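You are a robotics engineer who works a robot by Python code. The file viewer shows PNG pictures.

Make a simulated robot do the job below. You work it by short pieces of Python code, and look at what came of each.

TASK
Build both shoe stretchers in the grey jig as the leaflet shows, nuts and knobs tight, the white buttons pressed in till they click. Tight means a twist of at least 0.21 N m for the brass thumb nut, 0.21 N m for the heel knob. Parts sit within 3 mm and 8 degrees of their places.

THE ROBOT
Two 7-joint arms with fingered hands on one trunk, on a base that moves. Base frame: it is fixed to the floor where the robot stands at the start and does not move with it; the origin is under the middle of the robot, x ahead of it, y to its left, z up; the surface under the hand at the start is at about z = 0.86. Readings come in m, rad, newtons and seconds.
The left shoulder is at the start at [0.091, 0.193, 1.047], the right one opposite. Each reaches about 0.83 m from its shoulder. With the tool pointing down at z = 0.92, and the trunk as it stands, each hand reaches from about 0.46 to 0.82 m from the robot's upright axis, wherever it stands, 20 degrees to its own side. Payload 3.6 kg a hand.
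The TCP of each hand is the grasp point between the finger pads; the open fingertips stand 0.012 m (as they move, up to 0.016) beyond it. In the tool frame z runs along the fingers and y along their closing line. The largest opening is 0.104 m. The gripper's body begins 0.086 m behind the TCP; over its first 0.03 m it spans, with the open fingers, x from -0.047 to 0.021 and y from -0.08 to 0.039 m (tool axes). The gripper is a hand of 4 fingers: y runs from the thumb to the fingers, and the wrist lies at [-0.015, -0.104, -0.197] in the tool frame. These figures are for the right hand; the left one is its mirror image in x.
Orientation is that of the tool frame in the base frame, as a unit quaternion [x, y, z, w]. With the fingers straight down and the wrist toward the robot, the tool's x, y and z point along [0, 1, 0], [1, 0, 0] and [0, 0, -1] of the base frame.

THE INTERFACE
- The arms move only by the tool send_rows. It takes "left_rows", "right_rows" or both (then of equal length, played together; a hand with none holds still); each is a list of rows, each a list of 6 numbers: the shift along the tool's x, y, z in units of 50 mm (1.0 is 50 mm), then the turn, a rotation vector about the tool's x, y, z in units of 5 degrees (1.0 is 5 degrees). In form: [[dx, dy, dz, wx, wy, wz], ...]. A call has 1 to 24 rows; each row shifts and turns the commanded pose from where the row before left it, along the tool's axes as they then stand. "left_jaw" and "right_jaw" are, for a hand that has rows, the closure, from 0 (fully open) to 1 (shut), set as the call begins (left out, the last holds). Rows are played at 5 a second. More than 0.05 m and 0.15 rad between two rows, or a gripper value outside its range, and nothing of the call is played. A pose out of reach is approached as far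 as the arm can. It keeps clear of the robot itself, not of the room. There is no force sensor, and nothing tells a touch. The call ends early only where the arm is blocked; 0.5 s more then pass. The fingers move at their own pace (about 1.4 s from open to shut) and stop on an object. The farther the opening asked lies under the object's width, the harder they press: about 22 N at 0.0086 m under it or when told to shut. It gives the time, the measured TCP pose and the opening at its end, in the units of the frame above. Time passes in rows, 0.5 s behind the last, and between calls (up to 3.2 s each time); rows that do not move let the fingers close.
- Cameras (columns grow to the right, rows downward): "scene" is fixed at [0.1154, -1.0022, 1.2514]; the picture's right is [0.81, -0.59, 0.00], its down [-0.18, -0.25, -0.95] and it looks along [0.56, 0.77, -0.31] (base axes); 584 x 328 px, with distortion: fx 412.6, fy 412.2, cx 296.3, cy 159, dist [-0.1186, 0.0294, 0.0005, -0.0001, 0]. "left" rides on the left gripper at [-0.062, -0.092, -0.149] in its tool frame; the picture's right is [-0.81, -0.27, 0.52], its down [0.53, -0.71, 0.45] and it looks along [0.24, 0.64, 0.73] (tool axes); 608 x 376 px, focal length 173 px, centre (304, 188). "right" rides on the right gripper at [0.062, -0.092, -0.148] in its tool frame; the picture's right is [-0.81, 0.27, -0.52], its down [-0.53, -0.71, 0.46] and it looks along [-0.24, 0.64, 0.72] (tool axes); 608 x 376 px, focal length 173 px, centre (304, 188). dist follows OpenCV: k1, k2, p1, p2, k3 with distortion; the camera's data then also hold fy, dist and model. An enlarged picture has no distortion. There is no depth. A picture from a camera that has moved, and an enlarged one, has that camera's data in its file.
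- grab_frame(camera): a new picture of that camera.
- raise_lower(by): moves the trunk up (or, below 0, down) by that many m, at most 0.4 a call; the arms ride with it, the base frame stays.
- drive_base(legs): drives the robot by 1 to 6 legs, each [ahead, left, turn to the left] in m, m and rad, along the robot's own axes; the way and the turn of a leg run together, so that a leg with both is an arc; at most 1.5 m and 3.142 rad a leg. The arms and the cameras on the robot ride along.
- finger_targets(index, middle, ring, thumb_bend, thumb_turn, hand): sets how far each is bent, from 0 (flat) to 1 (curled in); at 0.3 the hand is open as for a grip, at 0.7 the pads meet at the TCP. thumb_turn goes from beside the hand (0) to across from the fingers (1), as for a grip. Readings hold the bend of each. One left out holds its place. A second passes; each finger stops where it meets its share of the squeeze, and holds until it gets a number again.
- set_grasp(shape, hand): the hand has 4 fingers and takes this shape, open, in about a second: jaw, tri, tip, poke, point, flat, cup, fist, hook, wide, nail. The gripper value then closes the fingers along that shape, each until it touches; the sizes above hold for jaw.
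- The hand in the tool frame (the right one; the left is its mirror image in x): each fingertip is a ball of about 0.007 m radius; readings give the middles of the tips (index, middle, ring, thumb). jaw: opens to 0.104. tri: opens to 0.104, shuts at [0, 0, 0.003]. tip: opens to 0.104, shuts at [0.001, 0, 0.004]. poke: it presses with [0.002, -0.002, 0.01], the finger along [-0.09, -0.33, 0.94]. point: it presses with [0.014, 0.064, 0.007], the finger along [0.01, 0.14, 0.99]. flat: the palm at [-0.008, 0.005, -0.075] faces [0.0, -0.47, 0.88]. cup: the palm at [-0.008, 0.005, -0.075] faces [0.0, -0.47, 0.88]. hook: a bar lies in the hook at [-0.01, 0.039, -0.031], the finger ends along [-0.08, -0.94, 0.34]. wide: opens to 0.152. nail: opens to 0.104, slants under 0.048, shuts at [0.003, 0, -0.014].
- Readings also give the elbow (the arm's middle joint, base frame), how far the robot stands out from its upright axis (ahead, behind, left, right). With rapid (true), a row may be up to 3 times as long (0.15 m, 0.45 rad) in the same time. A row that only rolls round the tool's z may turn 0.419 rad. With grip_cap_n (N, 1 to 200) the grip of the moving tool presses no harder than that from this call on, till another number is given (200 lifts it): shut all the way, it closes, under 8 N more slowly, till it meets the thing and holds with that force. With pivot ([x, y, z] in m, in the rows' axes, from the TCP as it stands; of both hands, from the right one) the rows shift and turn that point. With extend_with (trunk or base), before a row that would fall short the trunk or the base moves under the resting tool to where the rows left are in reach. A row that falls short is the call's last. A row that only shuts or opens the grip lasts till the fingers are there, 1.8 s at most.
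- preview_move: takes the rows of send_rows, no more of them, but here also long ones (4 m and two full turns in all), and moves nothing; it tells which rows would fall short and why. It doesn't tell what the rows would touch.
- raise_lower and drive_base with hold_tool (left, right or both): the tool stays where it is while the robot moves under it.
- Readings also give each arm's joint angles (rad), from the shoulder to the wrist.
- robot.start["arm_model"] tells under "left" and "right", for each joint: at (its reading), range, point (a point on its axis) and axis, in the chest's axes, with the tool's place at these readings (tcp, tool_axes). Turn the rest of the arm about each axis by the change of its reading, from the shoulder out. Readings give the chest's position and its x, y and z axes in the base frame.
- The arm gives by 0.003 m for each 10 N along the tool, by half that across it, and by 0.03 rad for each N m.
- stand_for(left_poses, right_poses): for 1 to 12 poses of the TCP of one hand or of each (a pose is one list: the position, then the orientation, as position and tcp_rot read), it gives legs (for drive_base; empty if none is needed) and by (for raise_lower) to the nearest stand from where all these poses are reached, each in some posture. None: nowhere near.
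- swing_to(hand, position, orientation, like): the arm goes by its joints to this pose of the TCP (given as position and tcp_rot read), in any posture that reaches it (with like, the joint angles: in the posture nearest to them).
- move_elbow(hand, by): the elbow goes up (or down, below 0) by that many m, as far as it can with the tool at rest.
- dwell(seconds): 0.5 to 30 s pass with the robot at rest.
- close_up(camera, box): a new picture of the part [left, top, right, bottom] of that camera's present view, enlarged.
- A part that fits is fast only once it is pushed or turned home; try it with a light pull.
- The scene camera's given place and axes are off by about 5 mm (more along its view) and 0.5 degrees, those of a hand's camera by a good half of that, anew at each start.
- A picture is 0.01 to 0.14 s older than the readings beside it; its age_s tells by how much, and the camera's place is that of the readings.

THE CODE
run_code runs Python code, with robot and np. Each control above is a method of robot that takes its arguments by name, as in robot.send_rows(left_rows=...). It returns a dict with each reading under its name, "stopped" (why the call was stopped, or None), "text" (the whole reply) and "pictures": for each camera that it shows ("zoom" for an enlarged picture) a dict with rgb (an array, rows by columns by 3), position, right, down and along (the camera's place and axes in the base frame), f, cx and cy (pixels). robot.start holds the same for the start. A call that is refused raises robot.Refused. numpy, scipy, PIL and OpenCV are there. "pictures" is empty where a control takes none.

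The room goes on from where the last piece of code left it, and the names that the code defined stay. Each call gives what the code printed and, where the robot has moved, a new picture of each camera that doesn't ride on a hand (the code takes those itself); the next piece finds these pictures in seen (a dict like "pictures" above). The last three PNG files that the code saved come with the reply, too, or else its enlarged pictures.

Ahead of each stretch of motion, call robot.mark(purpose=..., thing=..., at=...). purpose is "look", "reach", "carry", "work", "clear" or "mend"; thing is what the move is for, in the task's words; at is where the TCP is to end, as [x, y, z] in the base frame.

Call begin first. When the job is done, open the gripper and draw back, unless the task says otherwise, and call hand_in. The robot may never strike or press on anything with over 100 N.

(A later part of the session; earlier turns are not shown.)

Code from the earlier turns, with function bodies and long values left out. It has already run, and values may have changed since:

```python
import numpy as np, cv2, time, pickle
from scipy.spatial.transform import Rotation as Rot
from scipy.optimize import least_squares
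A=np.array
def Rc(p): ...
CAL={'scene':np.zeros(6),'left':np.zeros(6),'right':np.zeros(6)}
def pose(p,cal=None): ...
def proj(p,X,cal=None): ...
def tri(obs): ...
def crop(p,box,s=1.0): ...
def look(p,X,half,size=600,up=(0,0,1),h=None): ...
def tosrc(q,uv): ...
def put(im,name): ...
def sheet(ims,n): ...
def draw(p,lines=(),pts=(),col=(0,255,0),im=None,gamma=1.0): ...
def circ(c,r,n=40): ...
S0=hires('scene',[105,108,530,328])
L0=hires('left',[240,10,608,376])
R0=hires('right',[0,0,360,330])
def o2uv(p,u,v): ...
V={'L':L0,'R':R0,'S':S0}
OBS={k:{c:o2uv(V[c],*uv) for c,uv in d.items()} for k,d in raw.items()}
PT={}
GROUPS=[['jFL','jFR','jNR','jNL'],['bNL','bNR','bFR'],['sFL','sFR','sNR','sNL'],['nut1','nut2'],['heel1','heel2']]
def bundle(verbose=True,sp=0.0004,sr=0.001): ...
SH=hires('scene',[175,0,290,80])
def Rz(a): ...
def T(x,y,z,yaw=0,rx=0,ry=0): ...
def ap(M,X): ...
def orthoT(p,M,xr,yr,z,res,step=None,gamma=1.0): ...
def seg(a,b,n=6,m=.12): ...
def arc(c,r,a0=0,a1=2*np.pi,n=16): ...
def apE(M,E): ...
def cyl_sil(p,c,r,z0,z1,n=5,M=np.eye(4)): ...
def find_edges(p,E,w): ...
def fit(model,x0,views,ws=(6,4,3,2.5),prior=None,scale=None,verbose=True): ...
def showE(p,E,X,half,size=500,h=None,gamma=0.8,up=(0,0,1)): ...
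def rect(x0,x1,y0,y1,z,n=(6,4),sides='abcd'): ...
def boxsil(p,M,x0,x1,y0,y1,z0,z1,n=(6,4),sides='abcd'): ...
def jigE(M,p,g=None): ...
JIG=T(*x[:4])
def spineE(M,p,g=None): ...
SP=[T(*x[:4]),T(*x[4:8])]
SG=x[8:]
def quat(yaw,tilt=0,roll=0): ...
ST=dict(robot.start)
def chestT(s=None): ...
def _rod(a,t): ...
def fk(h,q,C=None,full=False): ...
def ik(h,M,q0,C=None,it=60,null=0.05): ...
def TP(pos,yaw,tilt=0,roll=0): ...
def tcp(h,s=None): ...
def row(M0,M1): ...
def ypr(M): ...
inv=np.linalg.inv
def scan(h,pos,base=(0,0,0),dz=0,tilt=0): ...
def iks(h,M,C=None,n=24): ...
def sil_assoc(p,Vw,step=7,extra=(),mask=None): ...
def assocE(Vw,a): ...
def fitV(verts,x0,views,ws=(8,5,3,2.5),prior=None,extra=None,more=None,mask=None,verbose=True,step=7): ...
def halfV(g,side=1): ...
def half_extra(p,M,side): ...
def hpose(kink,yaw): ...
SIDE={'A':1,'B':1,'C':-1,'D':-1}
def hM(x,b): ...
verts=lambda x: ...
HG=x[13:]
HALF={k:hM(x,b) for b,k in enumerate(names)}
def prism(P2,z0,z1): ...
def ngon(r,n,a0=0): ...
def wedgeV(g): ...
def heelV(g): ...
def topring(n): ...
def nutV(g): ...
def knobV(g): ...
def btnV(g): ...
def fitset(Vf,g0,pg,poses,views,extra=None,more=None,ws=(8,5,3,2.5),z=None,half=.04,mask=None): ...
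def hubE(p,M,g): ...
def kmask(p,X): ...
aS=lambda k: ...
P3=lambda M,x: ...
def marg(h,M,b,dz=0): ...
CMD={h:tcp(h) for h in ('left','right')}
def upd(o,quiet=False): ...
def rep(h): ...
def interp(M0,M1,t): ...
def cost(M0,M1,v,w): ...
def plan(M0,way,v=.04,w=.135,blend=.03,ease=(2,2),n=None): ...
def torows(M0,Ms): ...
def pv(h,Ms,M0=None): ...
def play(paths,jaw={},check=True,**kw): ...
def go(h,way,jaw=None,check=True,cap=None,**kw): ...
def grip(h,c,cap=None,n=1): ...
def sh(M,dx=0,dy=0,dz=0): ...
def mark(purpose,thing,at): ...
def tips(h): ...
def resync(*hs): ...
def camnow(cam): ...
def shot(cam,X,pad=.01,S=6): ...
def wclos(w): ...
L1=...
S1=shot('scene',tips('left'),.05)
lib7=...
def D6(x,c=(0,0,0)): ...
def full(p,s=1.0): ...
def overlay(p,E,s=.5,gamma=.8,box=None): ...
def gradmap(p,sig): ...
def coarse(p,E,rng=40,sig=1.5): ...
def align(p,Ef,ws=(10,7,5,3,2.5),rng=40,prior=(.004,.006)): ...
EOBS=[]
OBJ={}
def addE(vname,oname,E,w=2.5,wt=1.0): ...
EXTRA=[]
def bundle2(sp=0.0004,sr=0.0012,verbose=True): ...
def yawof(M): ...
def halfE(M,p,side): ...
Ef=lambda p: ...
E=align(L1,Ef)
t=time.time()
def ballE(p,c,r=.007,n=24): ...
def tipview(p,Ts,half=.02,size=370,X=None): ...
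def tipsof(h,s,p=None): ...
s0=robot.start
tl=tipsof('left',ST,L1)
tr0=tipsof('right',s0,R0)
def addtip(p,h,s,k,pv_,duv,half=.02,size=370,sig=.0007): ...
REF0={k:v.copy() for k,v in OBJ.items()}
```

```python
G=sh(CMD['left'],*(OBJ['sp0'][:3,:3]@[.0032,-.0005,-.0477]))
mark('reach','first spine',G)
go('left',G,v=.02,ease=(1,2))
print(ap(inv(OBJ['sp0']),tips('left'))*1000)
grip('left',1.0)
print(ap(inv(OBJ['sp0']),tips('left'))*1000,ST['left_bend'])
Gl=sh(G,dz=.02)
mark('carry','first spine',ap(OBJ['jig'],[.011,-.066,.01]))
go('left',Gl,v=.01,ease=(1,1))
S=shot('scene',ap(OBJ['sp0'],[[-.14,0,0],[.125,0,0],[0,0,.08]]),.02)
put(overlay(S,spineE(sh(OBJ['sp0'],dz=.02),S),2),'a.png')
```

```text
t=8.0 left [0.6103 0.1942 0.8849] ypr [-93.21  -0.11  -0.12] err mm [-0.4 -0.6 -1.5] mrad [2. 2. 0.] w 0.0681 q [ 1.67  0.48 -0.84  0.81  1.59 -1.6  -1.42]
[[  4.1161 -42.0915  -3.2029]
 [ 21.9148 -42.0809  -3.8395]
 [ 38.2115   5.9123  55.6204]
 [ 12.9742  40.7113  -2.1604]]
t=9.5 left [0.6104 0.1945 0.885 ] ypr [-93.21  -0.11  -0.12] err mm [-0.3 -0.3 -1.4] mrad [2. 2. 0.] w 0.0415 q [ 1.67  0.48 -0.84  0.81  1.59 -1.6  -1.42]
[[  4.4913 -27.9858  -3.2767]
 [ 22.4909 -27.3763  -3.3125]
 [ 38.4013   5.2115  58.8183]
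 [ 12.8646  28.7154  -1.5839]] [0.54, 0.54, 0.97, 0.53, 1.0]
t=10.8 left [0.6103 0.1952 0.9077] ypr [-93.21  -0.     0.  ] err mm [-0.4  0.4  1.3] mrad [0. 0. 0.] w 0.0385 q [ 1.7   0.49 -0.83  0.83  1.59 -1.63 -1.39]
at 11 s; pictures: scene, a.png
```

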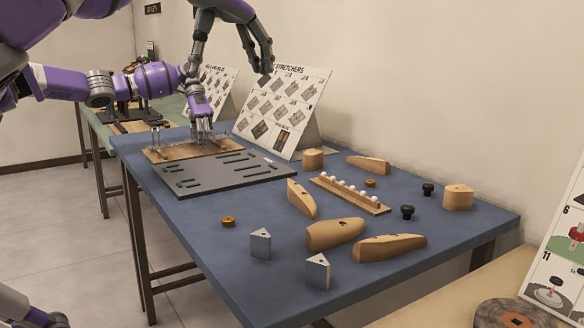

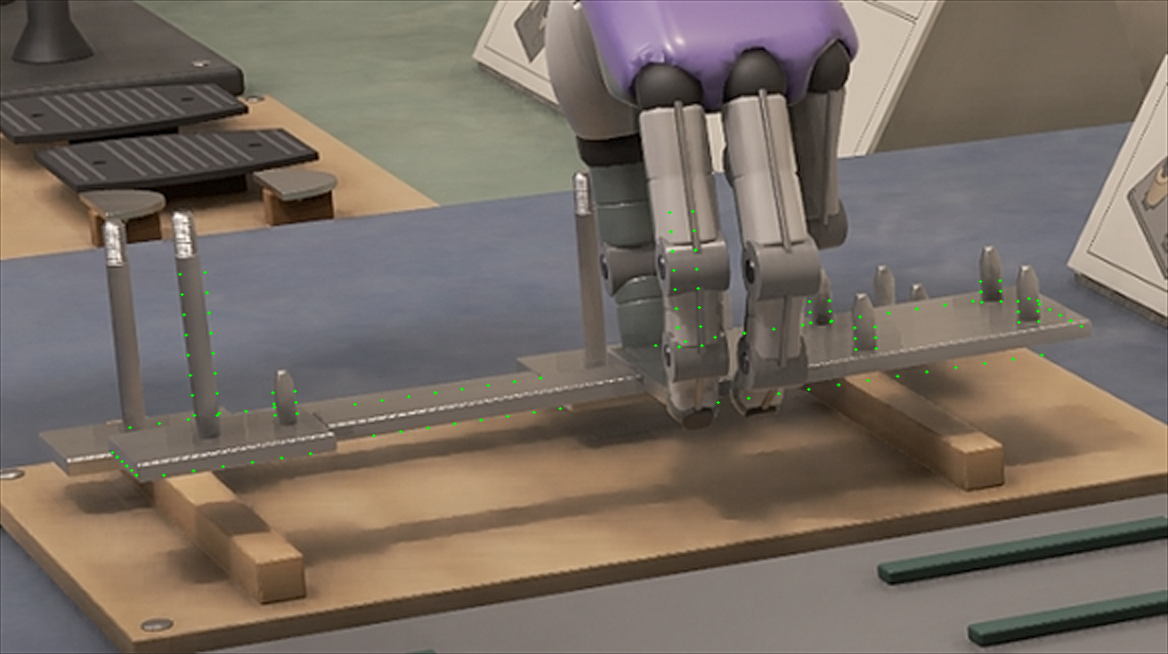

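```python
o=robot.grab_frame(camera='left'); print(o['text']); print(o.keys())
lib8=r'''
def fit6(Ef,M0,views,ws=(12,8,5,3,2.5),prior=(.004,.05),c=(0,0,0),verbose=True):
    """6-dof pose of a body; Ef(M,p)->E with fixed sampling for a given base pose"""
    M=M0.copy()
    for w in ws:
        Eo=[apE(inv(M),Ef(M,p)) for p in views]; D=[find_edges(p,apE(M,E),w*p.get('ws',1)) for p,E in zip(views,Eo)]
        def f(x):
            Mx=M@D6(x,c); d=inv(M0)@Mx
            return np.concatenate([((proj(p,ap(Mx,E[:,:3]))-q)*n).sum(1)[ok]/.5/p.get('ws',1) for p,E,(q,n,ok) in zip(views,Eo,D)]+[(ap(d,c)-c)/prior[0],Rot.from_matrix(d[:3,:3]).as_rotvec()/prior[1]])
        s=least_squares(f,np.zeros(6),loss='cauchy',f_scale=max(1.5,w/2),x_scale=[.001]*3+[.01]*3); M=M@D6(s.x,c)
    sd=np.sqrt(np.diag(np.linalg.pinv(s.jac.T@s.jac)))
    if verbose:
        st=[]
        for p,E,(q,n,ok) in zip(views,Eo,D):
            r=abs(((proj(p,ap(M,E[:,:3]))-q)*n).sum(1))/p.get('ws',1); st.append('%s %d/%d %.2f'%(p['cam'],(ok&(r<1)).sum(),len(r),np.median(r[ok]) if ok.any() else -1))
        print('fit6 sd',(sd*1000).round(2),st)
    return M
def rel(Mref,M,c=(0,0,0),nm=''):
    d=inv(Mref)@M; t=(ap(d,c)-A(c))*1000; r=np.degrees(Rot.from_matrix(d[:3,:3]).as_rotvec()); print(nm,'rel mm',t.round(2),'deg xyz',r.round(2)); return t,r
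'''
open('lib8.py','w').write(lib8); exec(lib8)
JIG=OBJ['jig']; SP=[OBJ['sp0'],OBJ['sp1']]
Lh=shot('left',np.concatenate([ap(SP[0],[[-.1,0,0.02],[.125,0,0.02]]),ap(SP[1],[[0,0.02,0],[.125,0.02,0]]),ap(JIG,[[-.14,.066,0],[-.1,-.066,0]])]))
Es=lambda p:np.concatenate([jigE(JIG,p),spineE(SP[1],p)])
align(Lh,Es,rng=12)
Rh=shot('right',np.concatenate([ap(SP[0],[[-.1,0,0.02],[.125,0,0.02],[0,0,.08]]),ap(JIG,[[-.14,.066,0],[-.14,-.066,0],[.13,-.1,0]])]))
align(Rh,Es,rng=8)
M=fit6(spineE,sh(SP[0],dz=.0225),[S,Lh,Rh]); rel(SP[0],M)
print(ap(inv(M),tipsof('left',ST,Lh))*1000)
put(sheet([showE(p,spineE(M,p),M[:3,3],.15,750,h=500) for p in (S,Lh,Rh)]+[showE(Lh,None,M[:3,3],.05,750,h=500)],2),'a.png')
```

```text
taken
dict_keys(['stopped', 'text', 'taken', 'pictures'])
align left [ 1.7219 -0.7382 -1.5718 -0.9695  2.7516 -1.2269] inl 123 / 141 med 0.36
align right [-2.3508  0.6932  2.2955 -3.0913 -2.1821 -1.016 ] inl 155 / 168 med 0.21
fit6 sd [0.03 0.04 0.05 1.82 0.61 0.5 ] ['scene 80/126 0.50', 'left 19/126 0.99', 'right 36/126 0.50']
 rel mm [ 0.44  0.77 23.19] deg xyz [-5.79 -0.67  0.01]
[[  5.0388 -28.2586  -8.2677]
 [ 21.2351 -28.6466  -8.6408]
 [ 40.5703  -3.0899  62.9948]
 [ 13.5422  27.9992  -1.1433]]
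at 11 s; pictures: a.png
```

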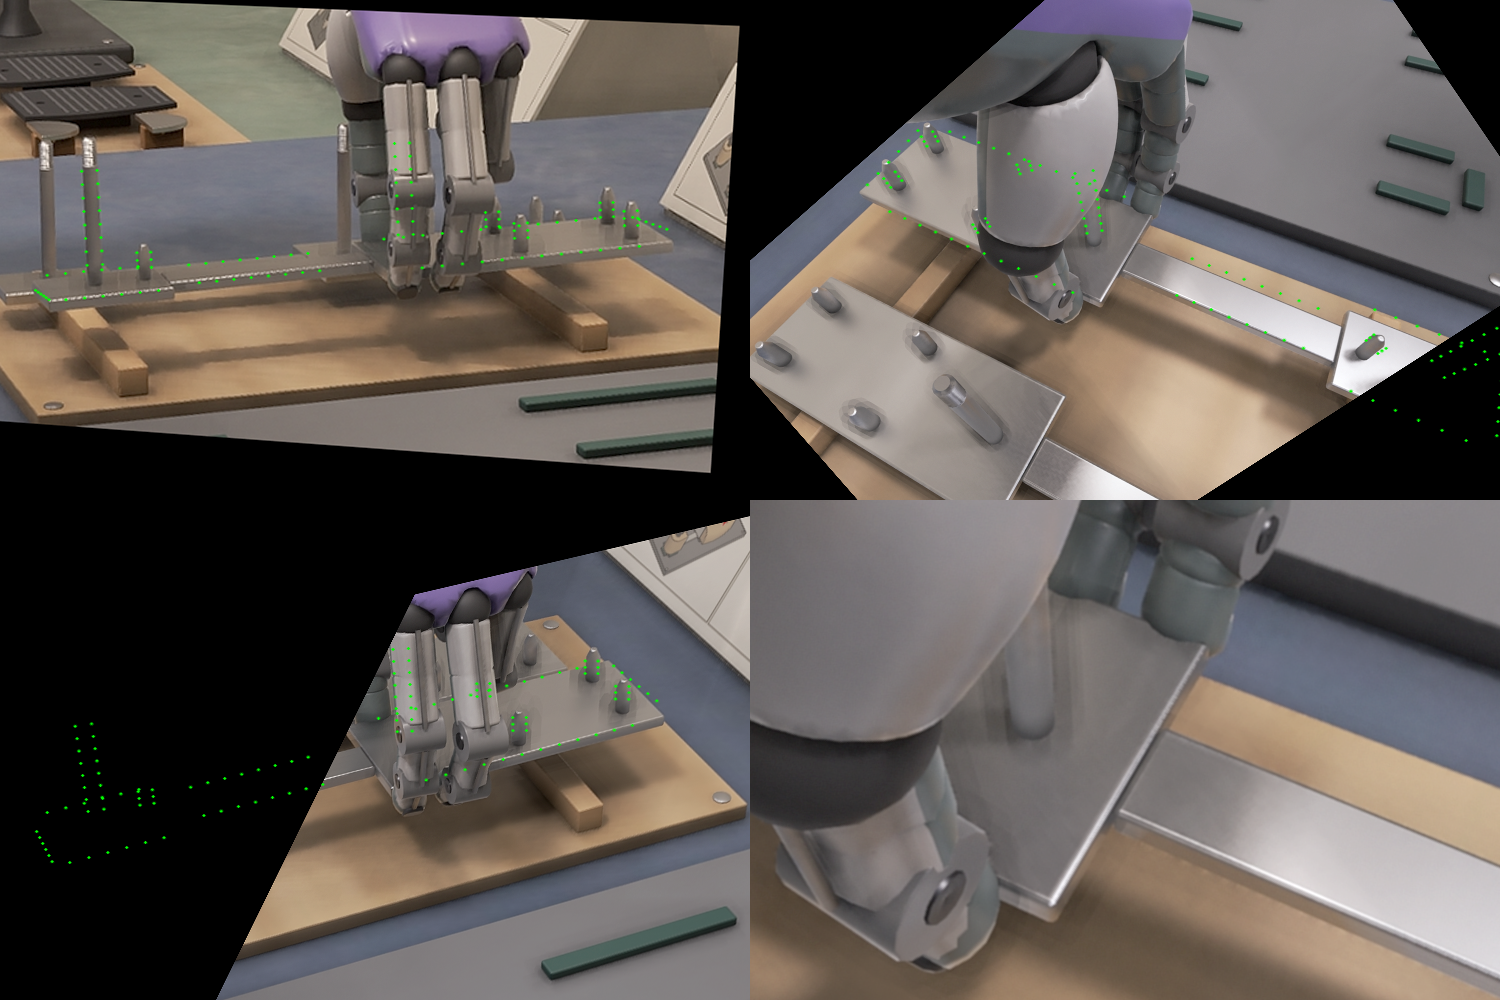

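```python
lib9=r'''
def search6(Ef,M0,views,rt=(.004,.004,.004),rr=(8,4,4),c=(0,0,0),sigs=(4,2),pop=400,it=14,seed=0):
    rg=np.random.default_rng(seed); mu=np.zeros(6); sd0=np.r_[rt,np.radians(rr)]; Cv=np.diag(sd0**2); c=A(c,float)
    Eo=[apE(inv(M0),Ef(M0,p)) for p in views]; PR=[pose(p) for p in views]
    for sig in sigs:
        Js=[]
        for p in views:
            J=gradmap(p,sig*p.get('ws',1)); Js.append([(J[0]-J[2])*.5,J[1]])
        for k in range(it):
            xs=rg.multivariate_normal(mu,Cv,pop); xs[0]=mu
            R=M0[:3,:3]@Rot.from_rotvec(xs[:,3:]).as_matrix(); t=M0[:3,3]+(xs[:,:3]+c)@M0[:3,:3].T; sc=np.zeros(pop)
            for p,E,J,(P,Rc_) in zip(views,Eo,Js,PR):
                a=(np.einsum('kij,nj->kni',R,E[:,:3]-c)+t[:,None]-P)@Rc_; d=np.einsum('kij,nj->kni',R,E[:,3:])@Rc_
                uv=a[...,:2]/a[...,2:]; tt=d[...,:2]-uv*d[...,2:]; tt/=np.linalg.norm(tt,axis=-1,keepdims=True)+1e-12
                uv=(uv*p['f']+[p['cx']-.5,p['cy']-.5]).astype(np.float32)
                g=[cv2.remap(j,uv[...,0],uv[...,1],cv2.INTER_LINEAR) for j in J]
                sc+=((tt[...,1]**2-tt[...,0]**2)*g[0]-2*tt[...,0]*tt[...,1]*g[1]).sum(1)
            sc-=.5*((xs/sd0)**2).sum(1)*.15
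            el=xs[np.argsort(-sc)[:pop//10]]; w=np.linspace(2,.3,len(el)); m2=np.average(el,0,w)
            Cv=.65*((el-mu).T*w)@(el-mu)/w.sum()+.35*Cv; mu=m2
        Cv=Cv+np.diag((sd0*.08)**2)
    return M0@D6(mu,c)
'''
open('lib9.py','w').write(lib9); exec(lib9)
align(Lh,Es,rng=12,prior=(.0015,.003)); align(Rh,Es,rng=8,prior=(.001,.002))
def spineE2(M,p):
    xa,xb,xc,xd,wf,wh,th=SG[7:14]
    return np.concatenate([spineE(M,p),apE(M,rect(xb,xa,-wf,-.009,0,(1,3),'c')),apE(M,rect(xb,xa,.009,wf,0,(1,3),'c'))])
t=time.time(); M=search6(spineE2,sh(SP[0],dz=.0225),[S,Lh,Rh]); rel(SP[0],M); print(time.time()-t)
M=fit6(spineE2,M,[S,Lh,Rh],ws=(4,3,2.5)); rel(SP[0],M)
print(ap(inv(M),tipsof('left',ST,Lh))*1000)
put(sheet([showE(p,spineE2(M,p),M[:3,3],.15,750,h=400) for p in (S,Lh,Rh)]+[showE(Lh,spineE2(M,Lh),M[:3,3],.05,750,h=400)],2),'a.png')
```

```text
align left [ 1.7129 -0.7403 -1.5687 -0.9598  2.7283 -1.2113] inl 123 / 141 med 0.36
align right [-2.1525  0.4728  2.0273 -2.5184 -1.9967 -0.8322] inl 157 / 169 med 0.2
 rel mm [ 0.28  1.29 21.02] deg xyz [-0.27 -1.   -0.63]
5.83426308631897
fit6 sd [0.03 0.02 0.03 1.6  0.34 0.32] ['scene 92/132 0.39', 'left 46/132 0.44', 'right 40/132 0.47']
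 rel mm [ 0.34  1.17 20.73] deg xyz [-0.42 -1.11 -0.62]
[[  5.4763 -29.2642  -3.1632]
 [ 21.6733 -29.4982  -3.623 ]
 [ 41.1658   2.8662  65.161 ]
 [ 13.3383  27.5078  -1.391 ]]
at 11 s; pictures: a.png
```

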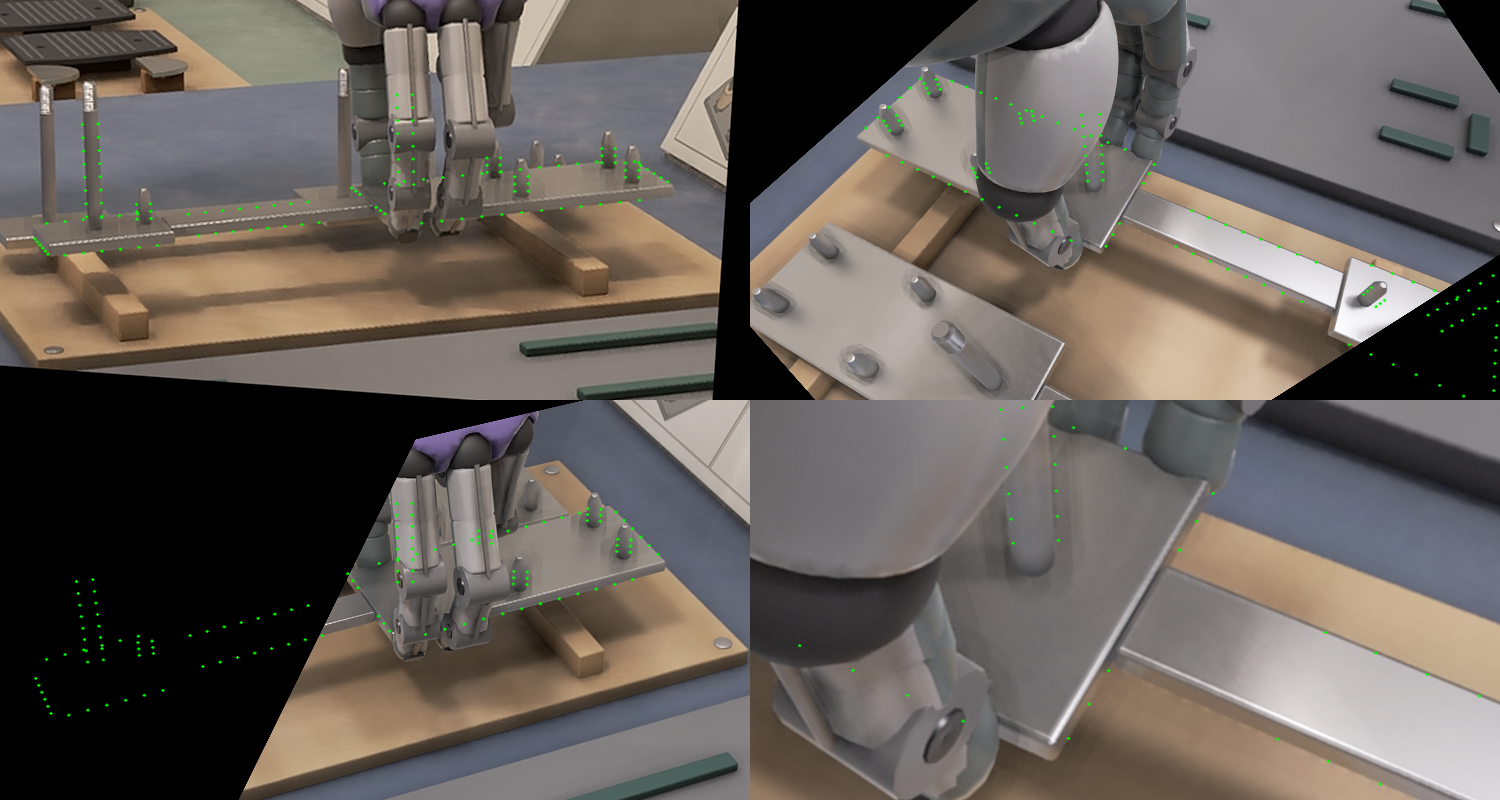

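```python
def camT(p):
    M=np.eye(4); U,_,Vt=np.linalg.svd(Rc(p)); M[:3,:3]=U@Vt; M[:3,3]=p['position']; return M
HE={'left':inv(tcp('left',robot.start))@camT(L0),'right':inv(tcp('right',robot.start))@camT(R0)}
print(HE['left'],inv(L1['tcp'])@camT(L1),inv(Lh['tcp'])@camT(Lh),sep='\n')
S2=shot('scene',ap(OBJ['sp0'],[[-.14,0,0],[.125,0,0],[0,0,.08]]),.02)
print(np.abs(S2['rgb'].astype(float)-S['rgb']).mean() if S2['rgb'].shape==S['rgb'].shape else 'shape',S['age_s'],S2['age_s'])
for vs in ([S2,Lh,Rh],[Lh],[S2,Rh]):
    M2=search6(spineE2,M,vs,rt=(.002,)*3,rr=(3,1.5,1.5),sigs=(3,1.5)); M2=fit6(spineE2,M2,vs,ws=(3,2.5)); rel(SP[0],M2)
put(sheet([showE(p,spineE2(M2,p),M2[:3,3],.15,1400,h=450) for p in (S2,Lh)],1),'a.png')
```

```text
[[-0.8115  0.5308  0.2443 -0.0619]
 [-0.2735 -0.7145  0.6439 -0.0928]
 [ 0.5164  0.4557  0.725  -0.1507]
 [ 0.      0.      0.      1.    ]]
[[-0.8106  0.5325  0.2437 -0.0608]
 [-0.2753 -0.7138  0.6439 -0.0928]
 [ 0.5168  0.4549  0.7253 -0.149 ]
 [ 0.      0.      0.      1.    ]]
[[-0.8109  0.532   0.2437 -0.0619]
 [-0.2754 -0.7144  0.6433 -0.0931]
 [ 0.5163  0.4545  0.7258 -0.1497]
 [ 0.      0.      0.      1.    ]]
0.79895235501934 0.094 0.094
fit6 sd [0.03 0.02 0.03 1.59 0.34 0.32] ['scene 93/132 0.43', 'left 46/132 0.44', 'right 40/132 0.47']
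 rel mm [ 0.34  1.17 20.73] deg xyz [-0.44 -1.11 -0.62]
fit6 sd [0.04 0.05 0.1  4.84 0.85 0.53] ['left 51/132 0.45']
 rel mm [ 1.45  0.45 19.56] deg xyz [-0.52 -1.16 -0.57]
fit6 sd [0.09 0.24 0.1  1.92 0.77 1.49] ['scene 80/132 0.52', 'right 37/132 0.63']
 rel mm [ 0.45  0.96 23.31] deg xyz [-5.72 -0.53 -0.01]
at 11 s; pictures: a.png
```

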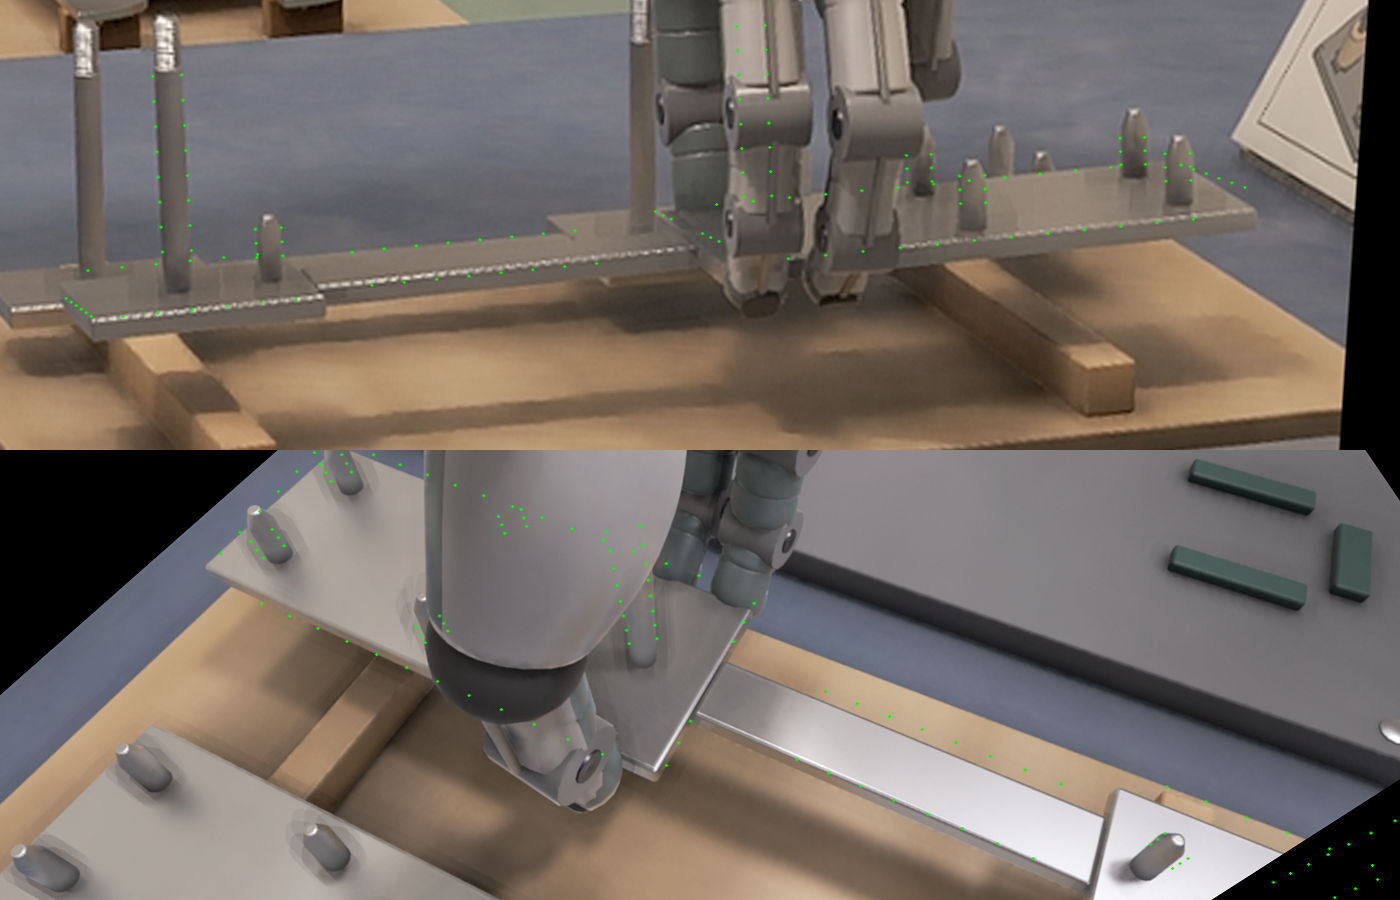

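```python
def pinE(p,M,c,h=.0143):
    P=ap(inv(M),pose(p)[0]); d=P[:2]-A(c); d/=np.linalg.norm(d); q=A([-d[1],d[0]]); a=np.arctan2(d[1],d[0])
    return apE(M,np.concatenate([arc([*c,0],.0028,a-.9,a+.9,3),arc([*c,h],.0011,a+2.6,a+3.7,2)]))
def spineE2(M,p):
    p1x,p1y,p2x,p2y,s1,s2,hp,xa,xb,xc,xd,wf,wh,th,wb,zb=SG; P=ap(inv(M),pose(p)[0]); s='a' if P[1]<0 else 'b'
    o=[spineE(M,p),apE(M,rect(xb,xa,-wf,-.009,0,(1,3),'c')),apE(M,rect(xb,xa,.009,wf,0,(1,3),'c'))]
    o+=[apE(M,rect(xb,xa,-wf+.0004,wf-.0004,0,(8,3),s)),apE(M,rect(xd,xc,-wh+.0004,wh-.0004,0,(4,3),s)),apE(M,rect(xc,xb,-wb+.0004,wb-.0004,0,(6,3),s))]
    for c in [(p1x,p1y),(p1x,-p1y),(p2x,p2y),(p2x,-p2y),(hp,0)]: o.append(pinE(p,M,c))
    a=np.arctan2(P[1],P[0]-s2); o.append(apE(M,arc([s2,0,.0585],.002,a+2.4,a+3.9,3))); o.append(apE(M,arc([s2,0,0],.003,a-.9,a+.9,3)))
    return np.concatenate(o)
SLOT={'L':JIG@T(-.0012,.066,.005),'R':JIG@T(-.0012,-.066,.005)}
INH=inv(CMD['left'])@M
Mt=sh(SLOT['R'],dz=.016); G=Mt@inv(INH)
mark('carry','first spine',sh(G,dz=-.01))
mid=interp(CMD['left'],G,.75); mid[2,3]=CMD['left'][2,3]
go('left',[mid,G],v=.03,ease=(3,4))
def meas_spine(Mg,slot,sp1=None):
    Es=lambda p:np.concatenate([jigE(JIG,p)]+([spineE(sp1,p)] if sp1 is not None else []))
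    S=shot('scene',ap(Mg,[[-.14,0,0],[.125,0,0],[-.11,0,.06]]),.02)
    Lh=shot('left',np.concatenate([ap(Mg,[[-.13,0,0.0],[.125,0,0.0]]),ap(JIG,[[-.14,.066,0],[-.14,-.066,0],[.12,.066,0],[.12,-.066,0]])]),.02); align(Lh,Es,rng=15,prior=(.0015,.003))
    Rh=shot('right',np.concatenate([ap(Mg,[[-.14,0,0],[.125,0,0],[0,0,.06]]),ap(JIG,[[-.14,.066,0],[-.14,-.1,0],[.13,-.1,0],[.13,.1,0]])])); align(Rh,Es,rng=8,prior=(.001,.002))
    vs=[S,Lh,Rh]; M=search6(spineE2,Mg,vs,rt=(.002,)*3,rr=(2,1.5,1.5),sigs=(3,1.5)); M=fit6(spineE2,M,vs,ws=(3,2.5)); rel(SLOT[slot],M)
    put(sheet([showE(p,spineE2(M,p),M[:3,3],.155,1400,h=480) for p in vs],1),'a.png')
    return M,vs
M,vs=meas_spine(Mt,'R',SP[1])
print(ap(inv(JIG),tips('left'))*1000)
```

```text
t=13.8 left [ 0.5948 -0.0769  0.8948] ypr [-92.75  -0.32  -1.04] err mm [-0.3  0.1  0.9] mrad [-2. -1. -2.] w 0.0381 q [ 1.73  0.02 -0.98  0.8   1.46 -1.37 -1.  ]
align left [ 1.7238 -0.3962 -0.192  -0.6095  7.8105 -1.275 ] inl 48 / 59 med 0.42
align right [ 0.1199 -0.7349 -0.3494  1.422  -0.2139  0.4268] inl 81 / 97 med 0.39
fit6 sd [0.02 0.02 0.03 1.34 0.27 0.19] ['scene 113/181 0.63', 'left 74/181 0.75', 'right 105/181 0.54']
 rel mm [-0.35 -2.01 14.88] deg xyz [-0.73 -0.67  1.15]
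[[  3.2009 -94.6911  19.0397]
 [ 19.3994 -94.9438  18.6438]
 [ 37.5737 -63.8636  87.6936]
 [  9.2119 -37.7419  20.4383]]
at 14 s; pictures: scene, a.png
```

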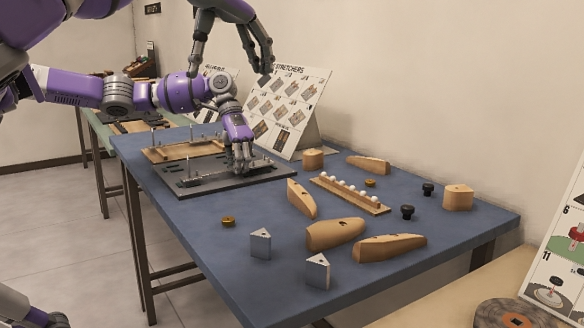

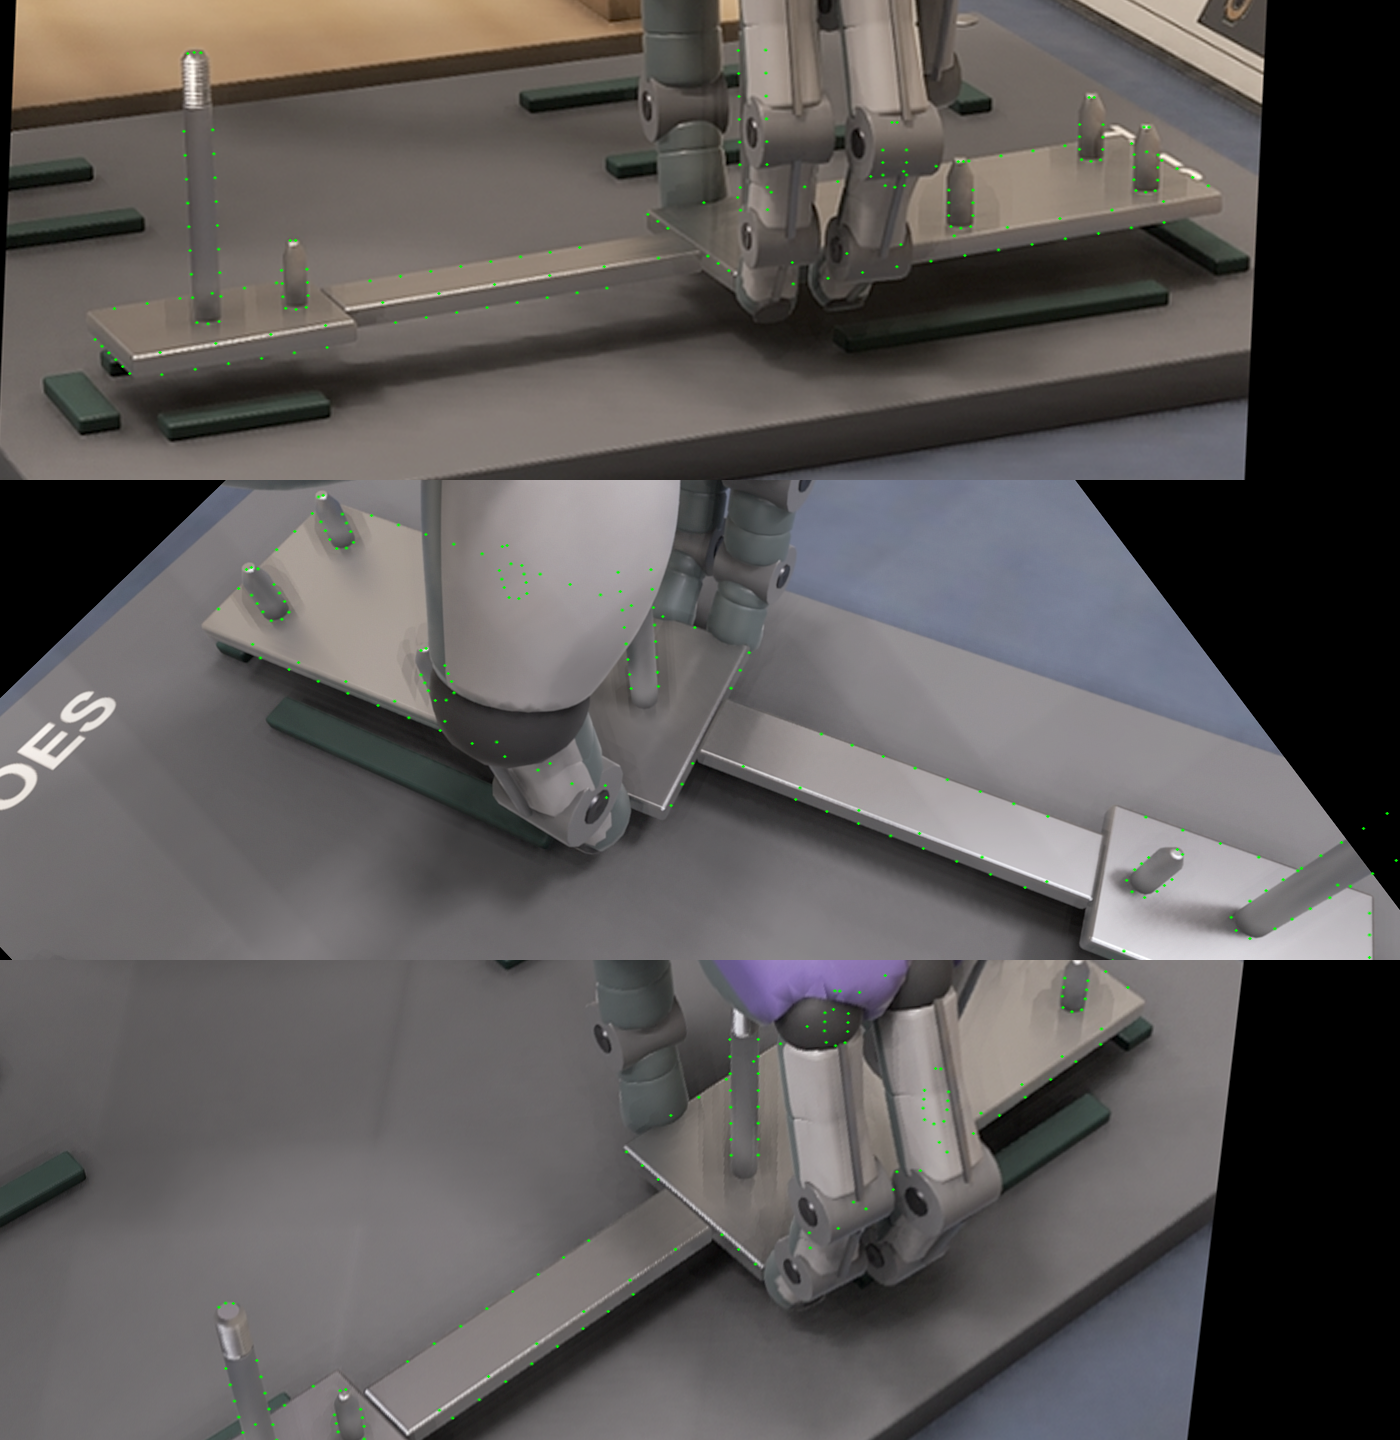

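```python
lib10=r'''
def jigE2(M,p):
    P=ap(inv(M),pose(p)[0])
    return np.concatenate([jigE(M,p),apE(M,rect(-JO[0],JO[0],-JO[1],JO[1],0,(14,12),''.join(s for s,v in zip('abcd',[P[1]>-JO[1],P[1]<JO[1],P[0]>-JO[0],P[0]<JO[0]]) if v)))])
def jfit(bodies,views,Es,ws=(5,3,2.5),prior=(.003,.04),cp=(.001,.002),verbose=True,fs=1.2):
    """bodies: list of (Ef,M0,c); hand views' dT are free, tied by the static edges Es(p)"""
    Ms=[b[1].copy() for b in bodies]; hv=[p for p in views if p['cam']!='scene']; nb=len(bodies)
    for p in hv: p.setdefault('dT',np.zeros(6))
    for w in ws:
        Eo=[[apE(inv(M),b[0](M,p)) for b,M in zip(bodies,Ms)] for p in views]
        St=[(Es(p) if (Es and p['cam']!='scene') else np.zeros((0,6))) for p in views]
        D=[find_edges(p,np.concatenate([apE(M,E) for M,E in zip(Ms,Eb)]+[s]),w*p.get('ws',1)) for p,Eb,s in zip(views,Eo,St)]
        def res(x):
            Mx=[M@D6(x[6*i:6*i+6],b[2]) for i,(M,b) in enumerate(zip(Ms,bodies))]
            for i,p in enumerate(hv): p['dT']=x[6*(nb+i):6*(nb+i+1)].copy()
            return Mx,[((proj(p,np.concatenate([ap(M,E[:,:3]) for M,E in zip(Mx,Eb)]+[s[:,:3]]))-q)*n).sum(1)/p.get('ws',1) for p,Eb,s,(q,n,ok) in zip(views,Eo,St,D)]
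        def f(x):
            Mx,rs=res(x); r=[a[d[2]]/.5 for a,d in zip(rs,D)]
            r=[np.sign(a)*max(fs,w/2)*np.sqrt(np.log1p((a/max(fs,w/2))**2)) for a in r]
            for M,b in zip(Mx,bodies):
                d=inv(b[1])@M; pr=b[3] if len(b)>3 else prior; r+=[(ap(d,b[2])-b[2])/pr[0],Rot.from_matrix(d[:3,:3]).as_rotvec()/pr[1]]
            for p in hv: r+=[p['dT'][:3]/cp[0]*2,p['dT'][3:]/cp[1]*2]
            return np.concatenate(r)
        s=least_squares(f,np.concatenate([np.zeros(6*nb)]+[p['dT'] for p in hv]),x_scale=[.001]*3*2*(nb+len(hv)),max_nfev=30); Ms,rs=res(s.x)
    if verbose:
        sd=np.sqrt(np.diag(np.linalg.pinv(s.jac.T@s.jac)))
        print('jfit sd',(sd[:6]*1000).round(2),['%s %d/%d %.2f'%(p['cam'],(d[2]&(abs(r)<1)).sum(),d[2].sum(),np.median(abs(r[d[2]]))) for p,r,d in zip(views,rs,D)],[(p['dT']*1000).round(1).tolist() for p in hv])
    return Ms
'''
open('lib10.py','w').write(lib10); exec(lib10)
def jo(x,p):
    global JO; JO=x[:2]; return jigE2(JIG,p)[len(jigE(JIG,p)):]
JO=fit(jo,[.165,.13],[L0,R0,S0],ws=(4,3,2)); 
Es=lambda p:np.concatenate([jigE2(JIG,p),spineE(SP[1],p)])
for p in vs[1:]: p['dT']=np.zeros(6)
align(vs[1],Es,rng=15,prior=(.001,.002)); align(vs[2],Es,rng=8,prior=(.001,.002))
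M=search6(spineE2,M,vs,rt=(.002,)*3,rr=(2,1.5,1.5),sigs=(3,1.5)); rel(SLOT['R'],M)
M,=jfit([(spineE2,M,np.zeros(3))],vs,Es,ws=(6,4,3,2.5)); rel(SLOT['R'],M)
put(sheet([showE(p,np.concatenate([Es(p),spineE2(M,p)]),M[:3,3],.155,1400,h=480) for p in vs],1),'a.png')
```

```text
fit [0.1646 0.1295] sd(e-3) [0.05 0.05] med px 0.62 n [50, 24, 26]
align left [ 0.0756 -0.5655 -0.5818 -0.6635  1.1591  0.7733] inl 63 / 79 med 0.24
align right [-0.5239 -0.7391  0.1764  0.9039 -0.9851 -0.1782] inl 99 / 111 med 0.35
 rel mm [-0.45 -2.06 14.99] deg xyz [-0.35 -0.72  1.08]
jfit sd [0.03 0.02 0.02 1.16 0.24 0.22] ['scene 115/153 0.36', 'left 132/199 0.44', 'right 190/266 0.54'] [[0.6, -0.7, -0.4, 0.1, 2.6, 0.7], [-0.2, -0.2, 0.1, 0.2, -0.9, 0.2]]
 rel mm [-0.43 -1.99 15.06] deg xyz [-0.36 -0.71  1.15]
at 14 s; pictures: a.png
```

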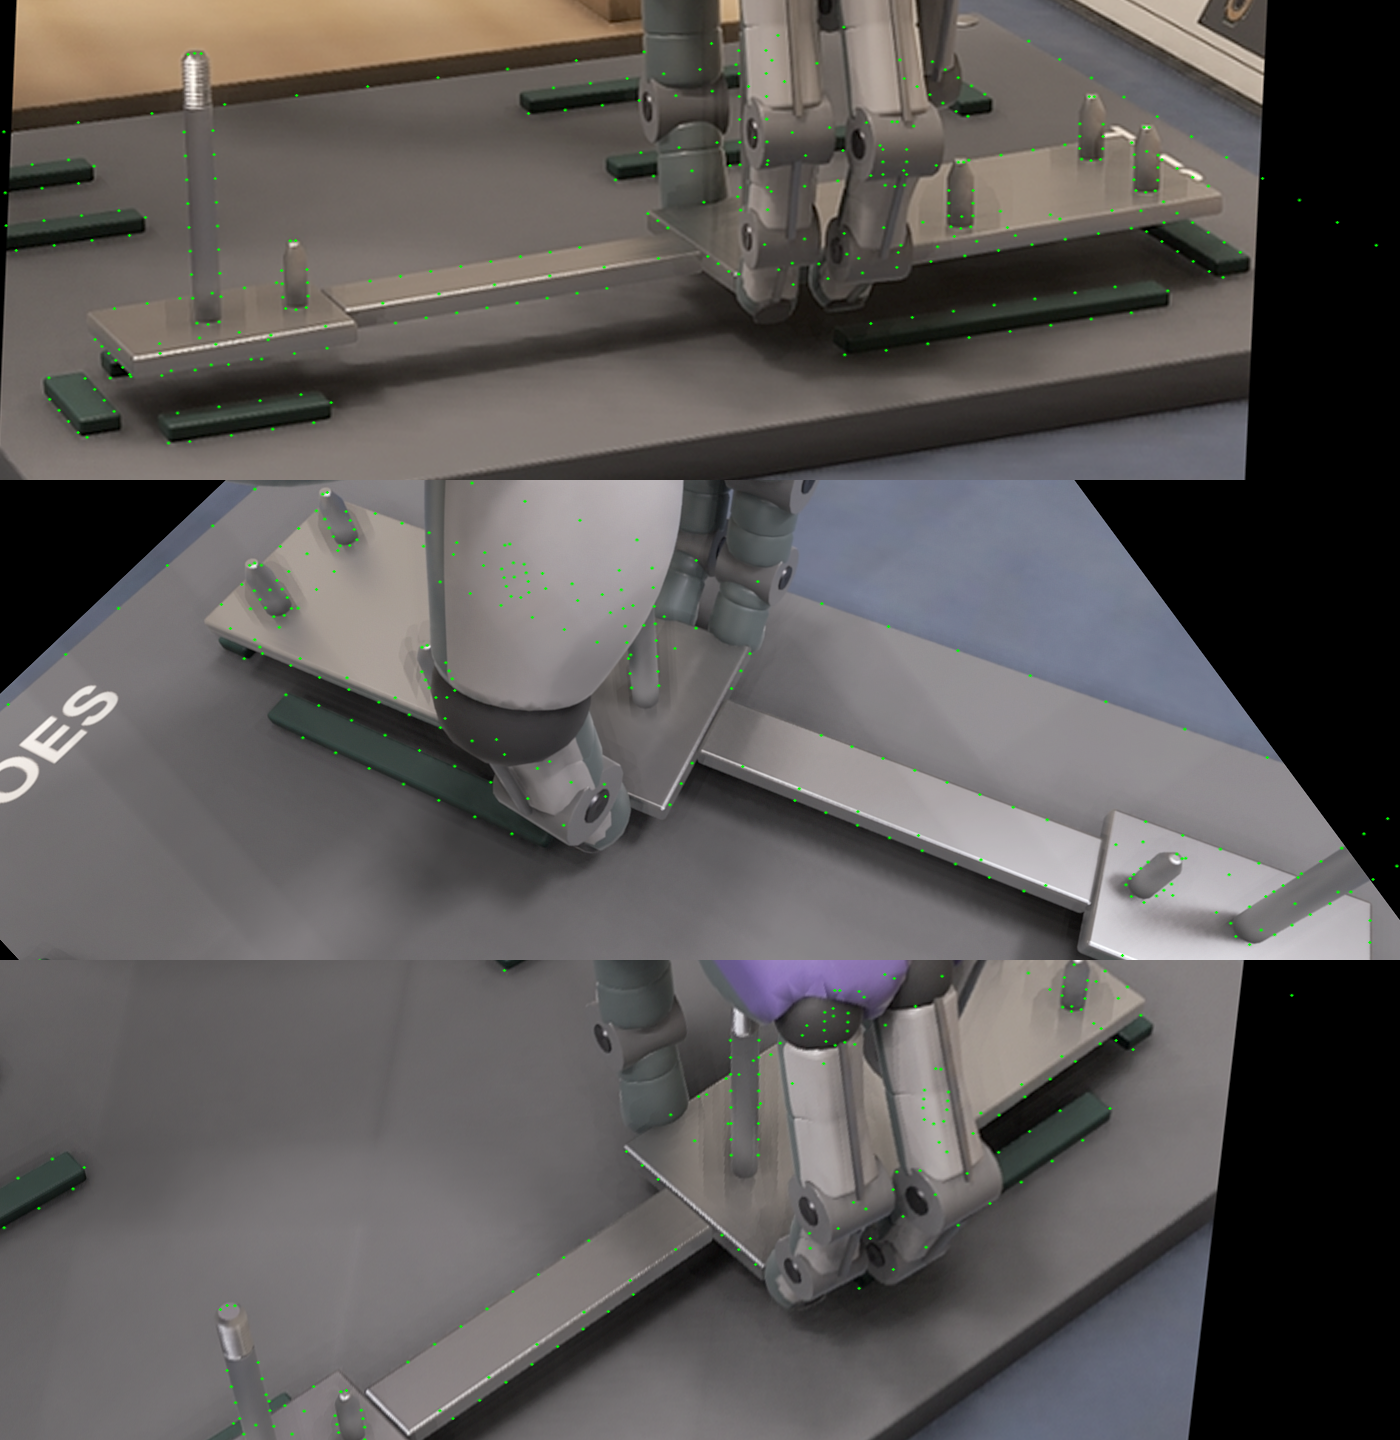

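```python
def seat_spine(M,slot,dz=.009,pitch=-3.1):
    Mt=SLOT[slot]@T(0.011,0,dz,0,0,np.radians(pitch))@T(-.011,0,0)
    G=Mt@inv(M)@CMD['left']; pre=sh(interp(CMD['left'],G,1),dz=.004)
    go('left',[pre,G],v=.002,w=.015,blend=.002,ease=(1,2)); return Mt
def meas_spine(Mg,slot,others,show=True):
    Es=lambda p:np.concatenate([jigE2(JIG,p)]+[spineE(s,p) for s in others])
    S=shot('scene',ap(Mg,[[-.14,0,0],[.125,0,0],[-.11,0,.06]]),.02)
    Lh=shot('left',np.concatenate([ap(Mg,[[-.13,0,0.0],[.125,0,0.0]]),ap(JIG,[[-.14,.066,0],[-.14,-.066,0],[.12,.066,0],[.12,-.066,0]])]),.02); align(Lh,Es,rng=15,prior=(.001,.002))
    Rh=shot('right',np.concatenate([ap(Mg,[[-.14,0,0],[.125,0,0],[0,0,.06]]),ap(JIG,[[-.14,.066,0],[-.14,-.1,0],[.13,-.1,0],[.13,.1,0]])])); align(Rh,Es,rng=8,prior=(.001,.002))
    vs=[S,Lh,Rh]; M=search6(spineE2,Mg,vs,rt=(.002,)*3,rr=(2,1.5,1.5),sigs=(3,1.5)); M,=jfit([(spineE2,M,np.zeros(3))],vs,Es); rel(SLOT[slot],M)
    print('heel/nose',(ap(inv(SLOT[slot])@M,[[-.136,0,0],[.119,0,0]])*1000).round(1).tolist())
    put(sheet([showE(p,spineE2(M,p),M[:3,3],.155,1200,h=360) for p in vs],1),'a.png')
    return M,vs
Mt=seat_spine(M,'R')
M,vs=meas_spine(Mt,'R',[SP[1]])
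```

```text
t=15.4 left [ 0.5944 -0.0747  0.8884] ypr [-93.66  -0.73   1.24] err mm [-1.1  0.6  0.6] mrad [-1.  1.  2.] w 0.0381 q [ 1.7   0.04 -0.99  0.86  1.44 -1.34 -1.01]
align left [-0.9608 -0.526  -0.0349  4.0364  1.3362  2.7804] inl 61 / 83 med 0.39
align right [-1.046  -0.4257  0.3802  0.4161 -1.489  -0.9205] inl 105 / 114 med 0.36
jfit sd [0.03 0.02 0.03 1.17 0.25 0.24] ['scene 99/159 0.78', 'left 126/198 0.59', 'right 195/270 0.50'] [[-1.4, -0.1, -0.3, 1.8, 0.2, 2.4], [-0.2, -0.3, 0.3, 0.1, -1.0, 0.4]]
 rel mm [0.7  0.8  8.72] deg xyz [ 0.33 -3.08  0.37]
heel/nose [[-135.1, -0.1, 1.4], [119.5, 1.5, 15.1]]
at 15 s; pictures: scene, a.png
```

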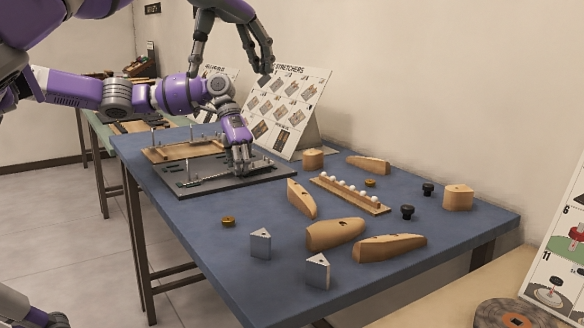

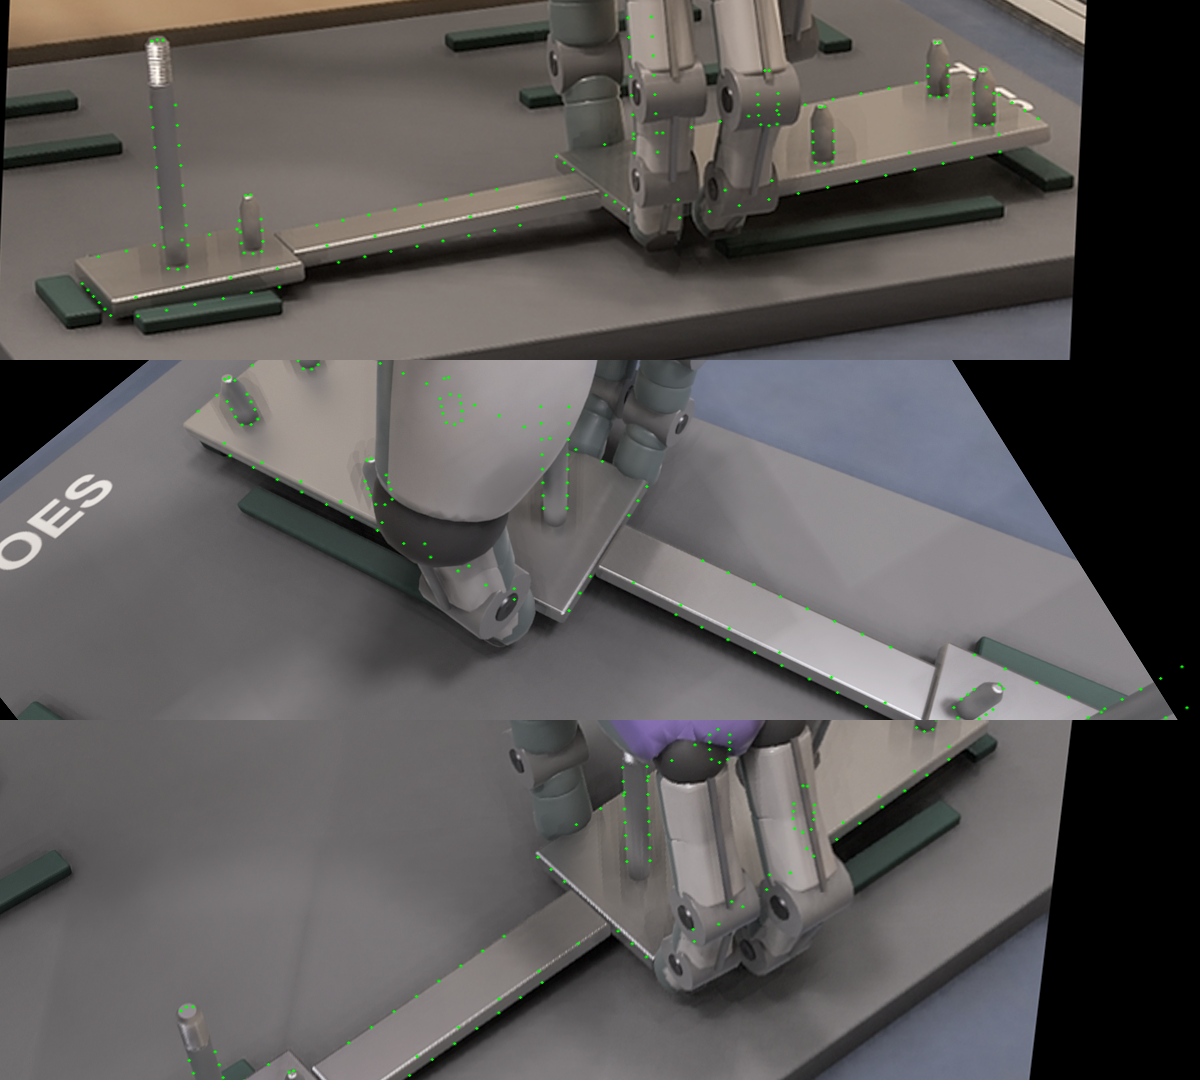

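```python
Mt=SLOT['R']@T(0.011,0,.008,0,0,np.radians(-3.0))@T(-.011,0,0)
G=Mt@inv(M)@CMD['left']
go('left',G,v=.001,w=.005,ease=(0,1))
M,vs=meas_spine(Mt,'R',[SP[1]])
```

```text
t=16.2 left [ 0.5951 -0.0762  0.888 ] ypr [-94.01  -0.27   1.25] err mm [ 0.3 -0.   1.5] mrad [-4. -1.  2.] w 0.0379 q [ 1.7   0.04 -0.98  0.84  1.44 -1.35 -1.03]
align left [-1.0478 -0.4317 -0.2055  4.6889 -6.1772  3.6711] inl 67 / 79 med 0.59
align right [-1.6975 -0.3542  0.1519  0.5877 -2.223  -1.4476] inl 106 / 118 med 0.32
jfit sd [0.03 0.02 0.03 1.09 0.26 0.25] ['scene 109/160 0.65', 'left 120/202 0.70', 'right 200/283 0.60'] [[-0.7, -0.1, -0.2, 2.8, -4.8, 2.9], [-0.3, -0.1, 0.5, -0.1, -0.9, 0.2]]
 rel mm [0.19 0.07 8.09] deg xyz [-0.34 -3.5  -0.01]
heel/nose [[-135.6, 0.1, -0.2], [119.0, 0.1, 15.4]]
at 16 s; pictures: scene, a.png
```

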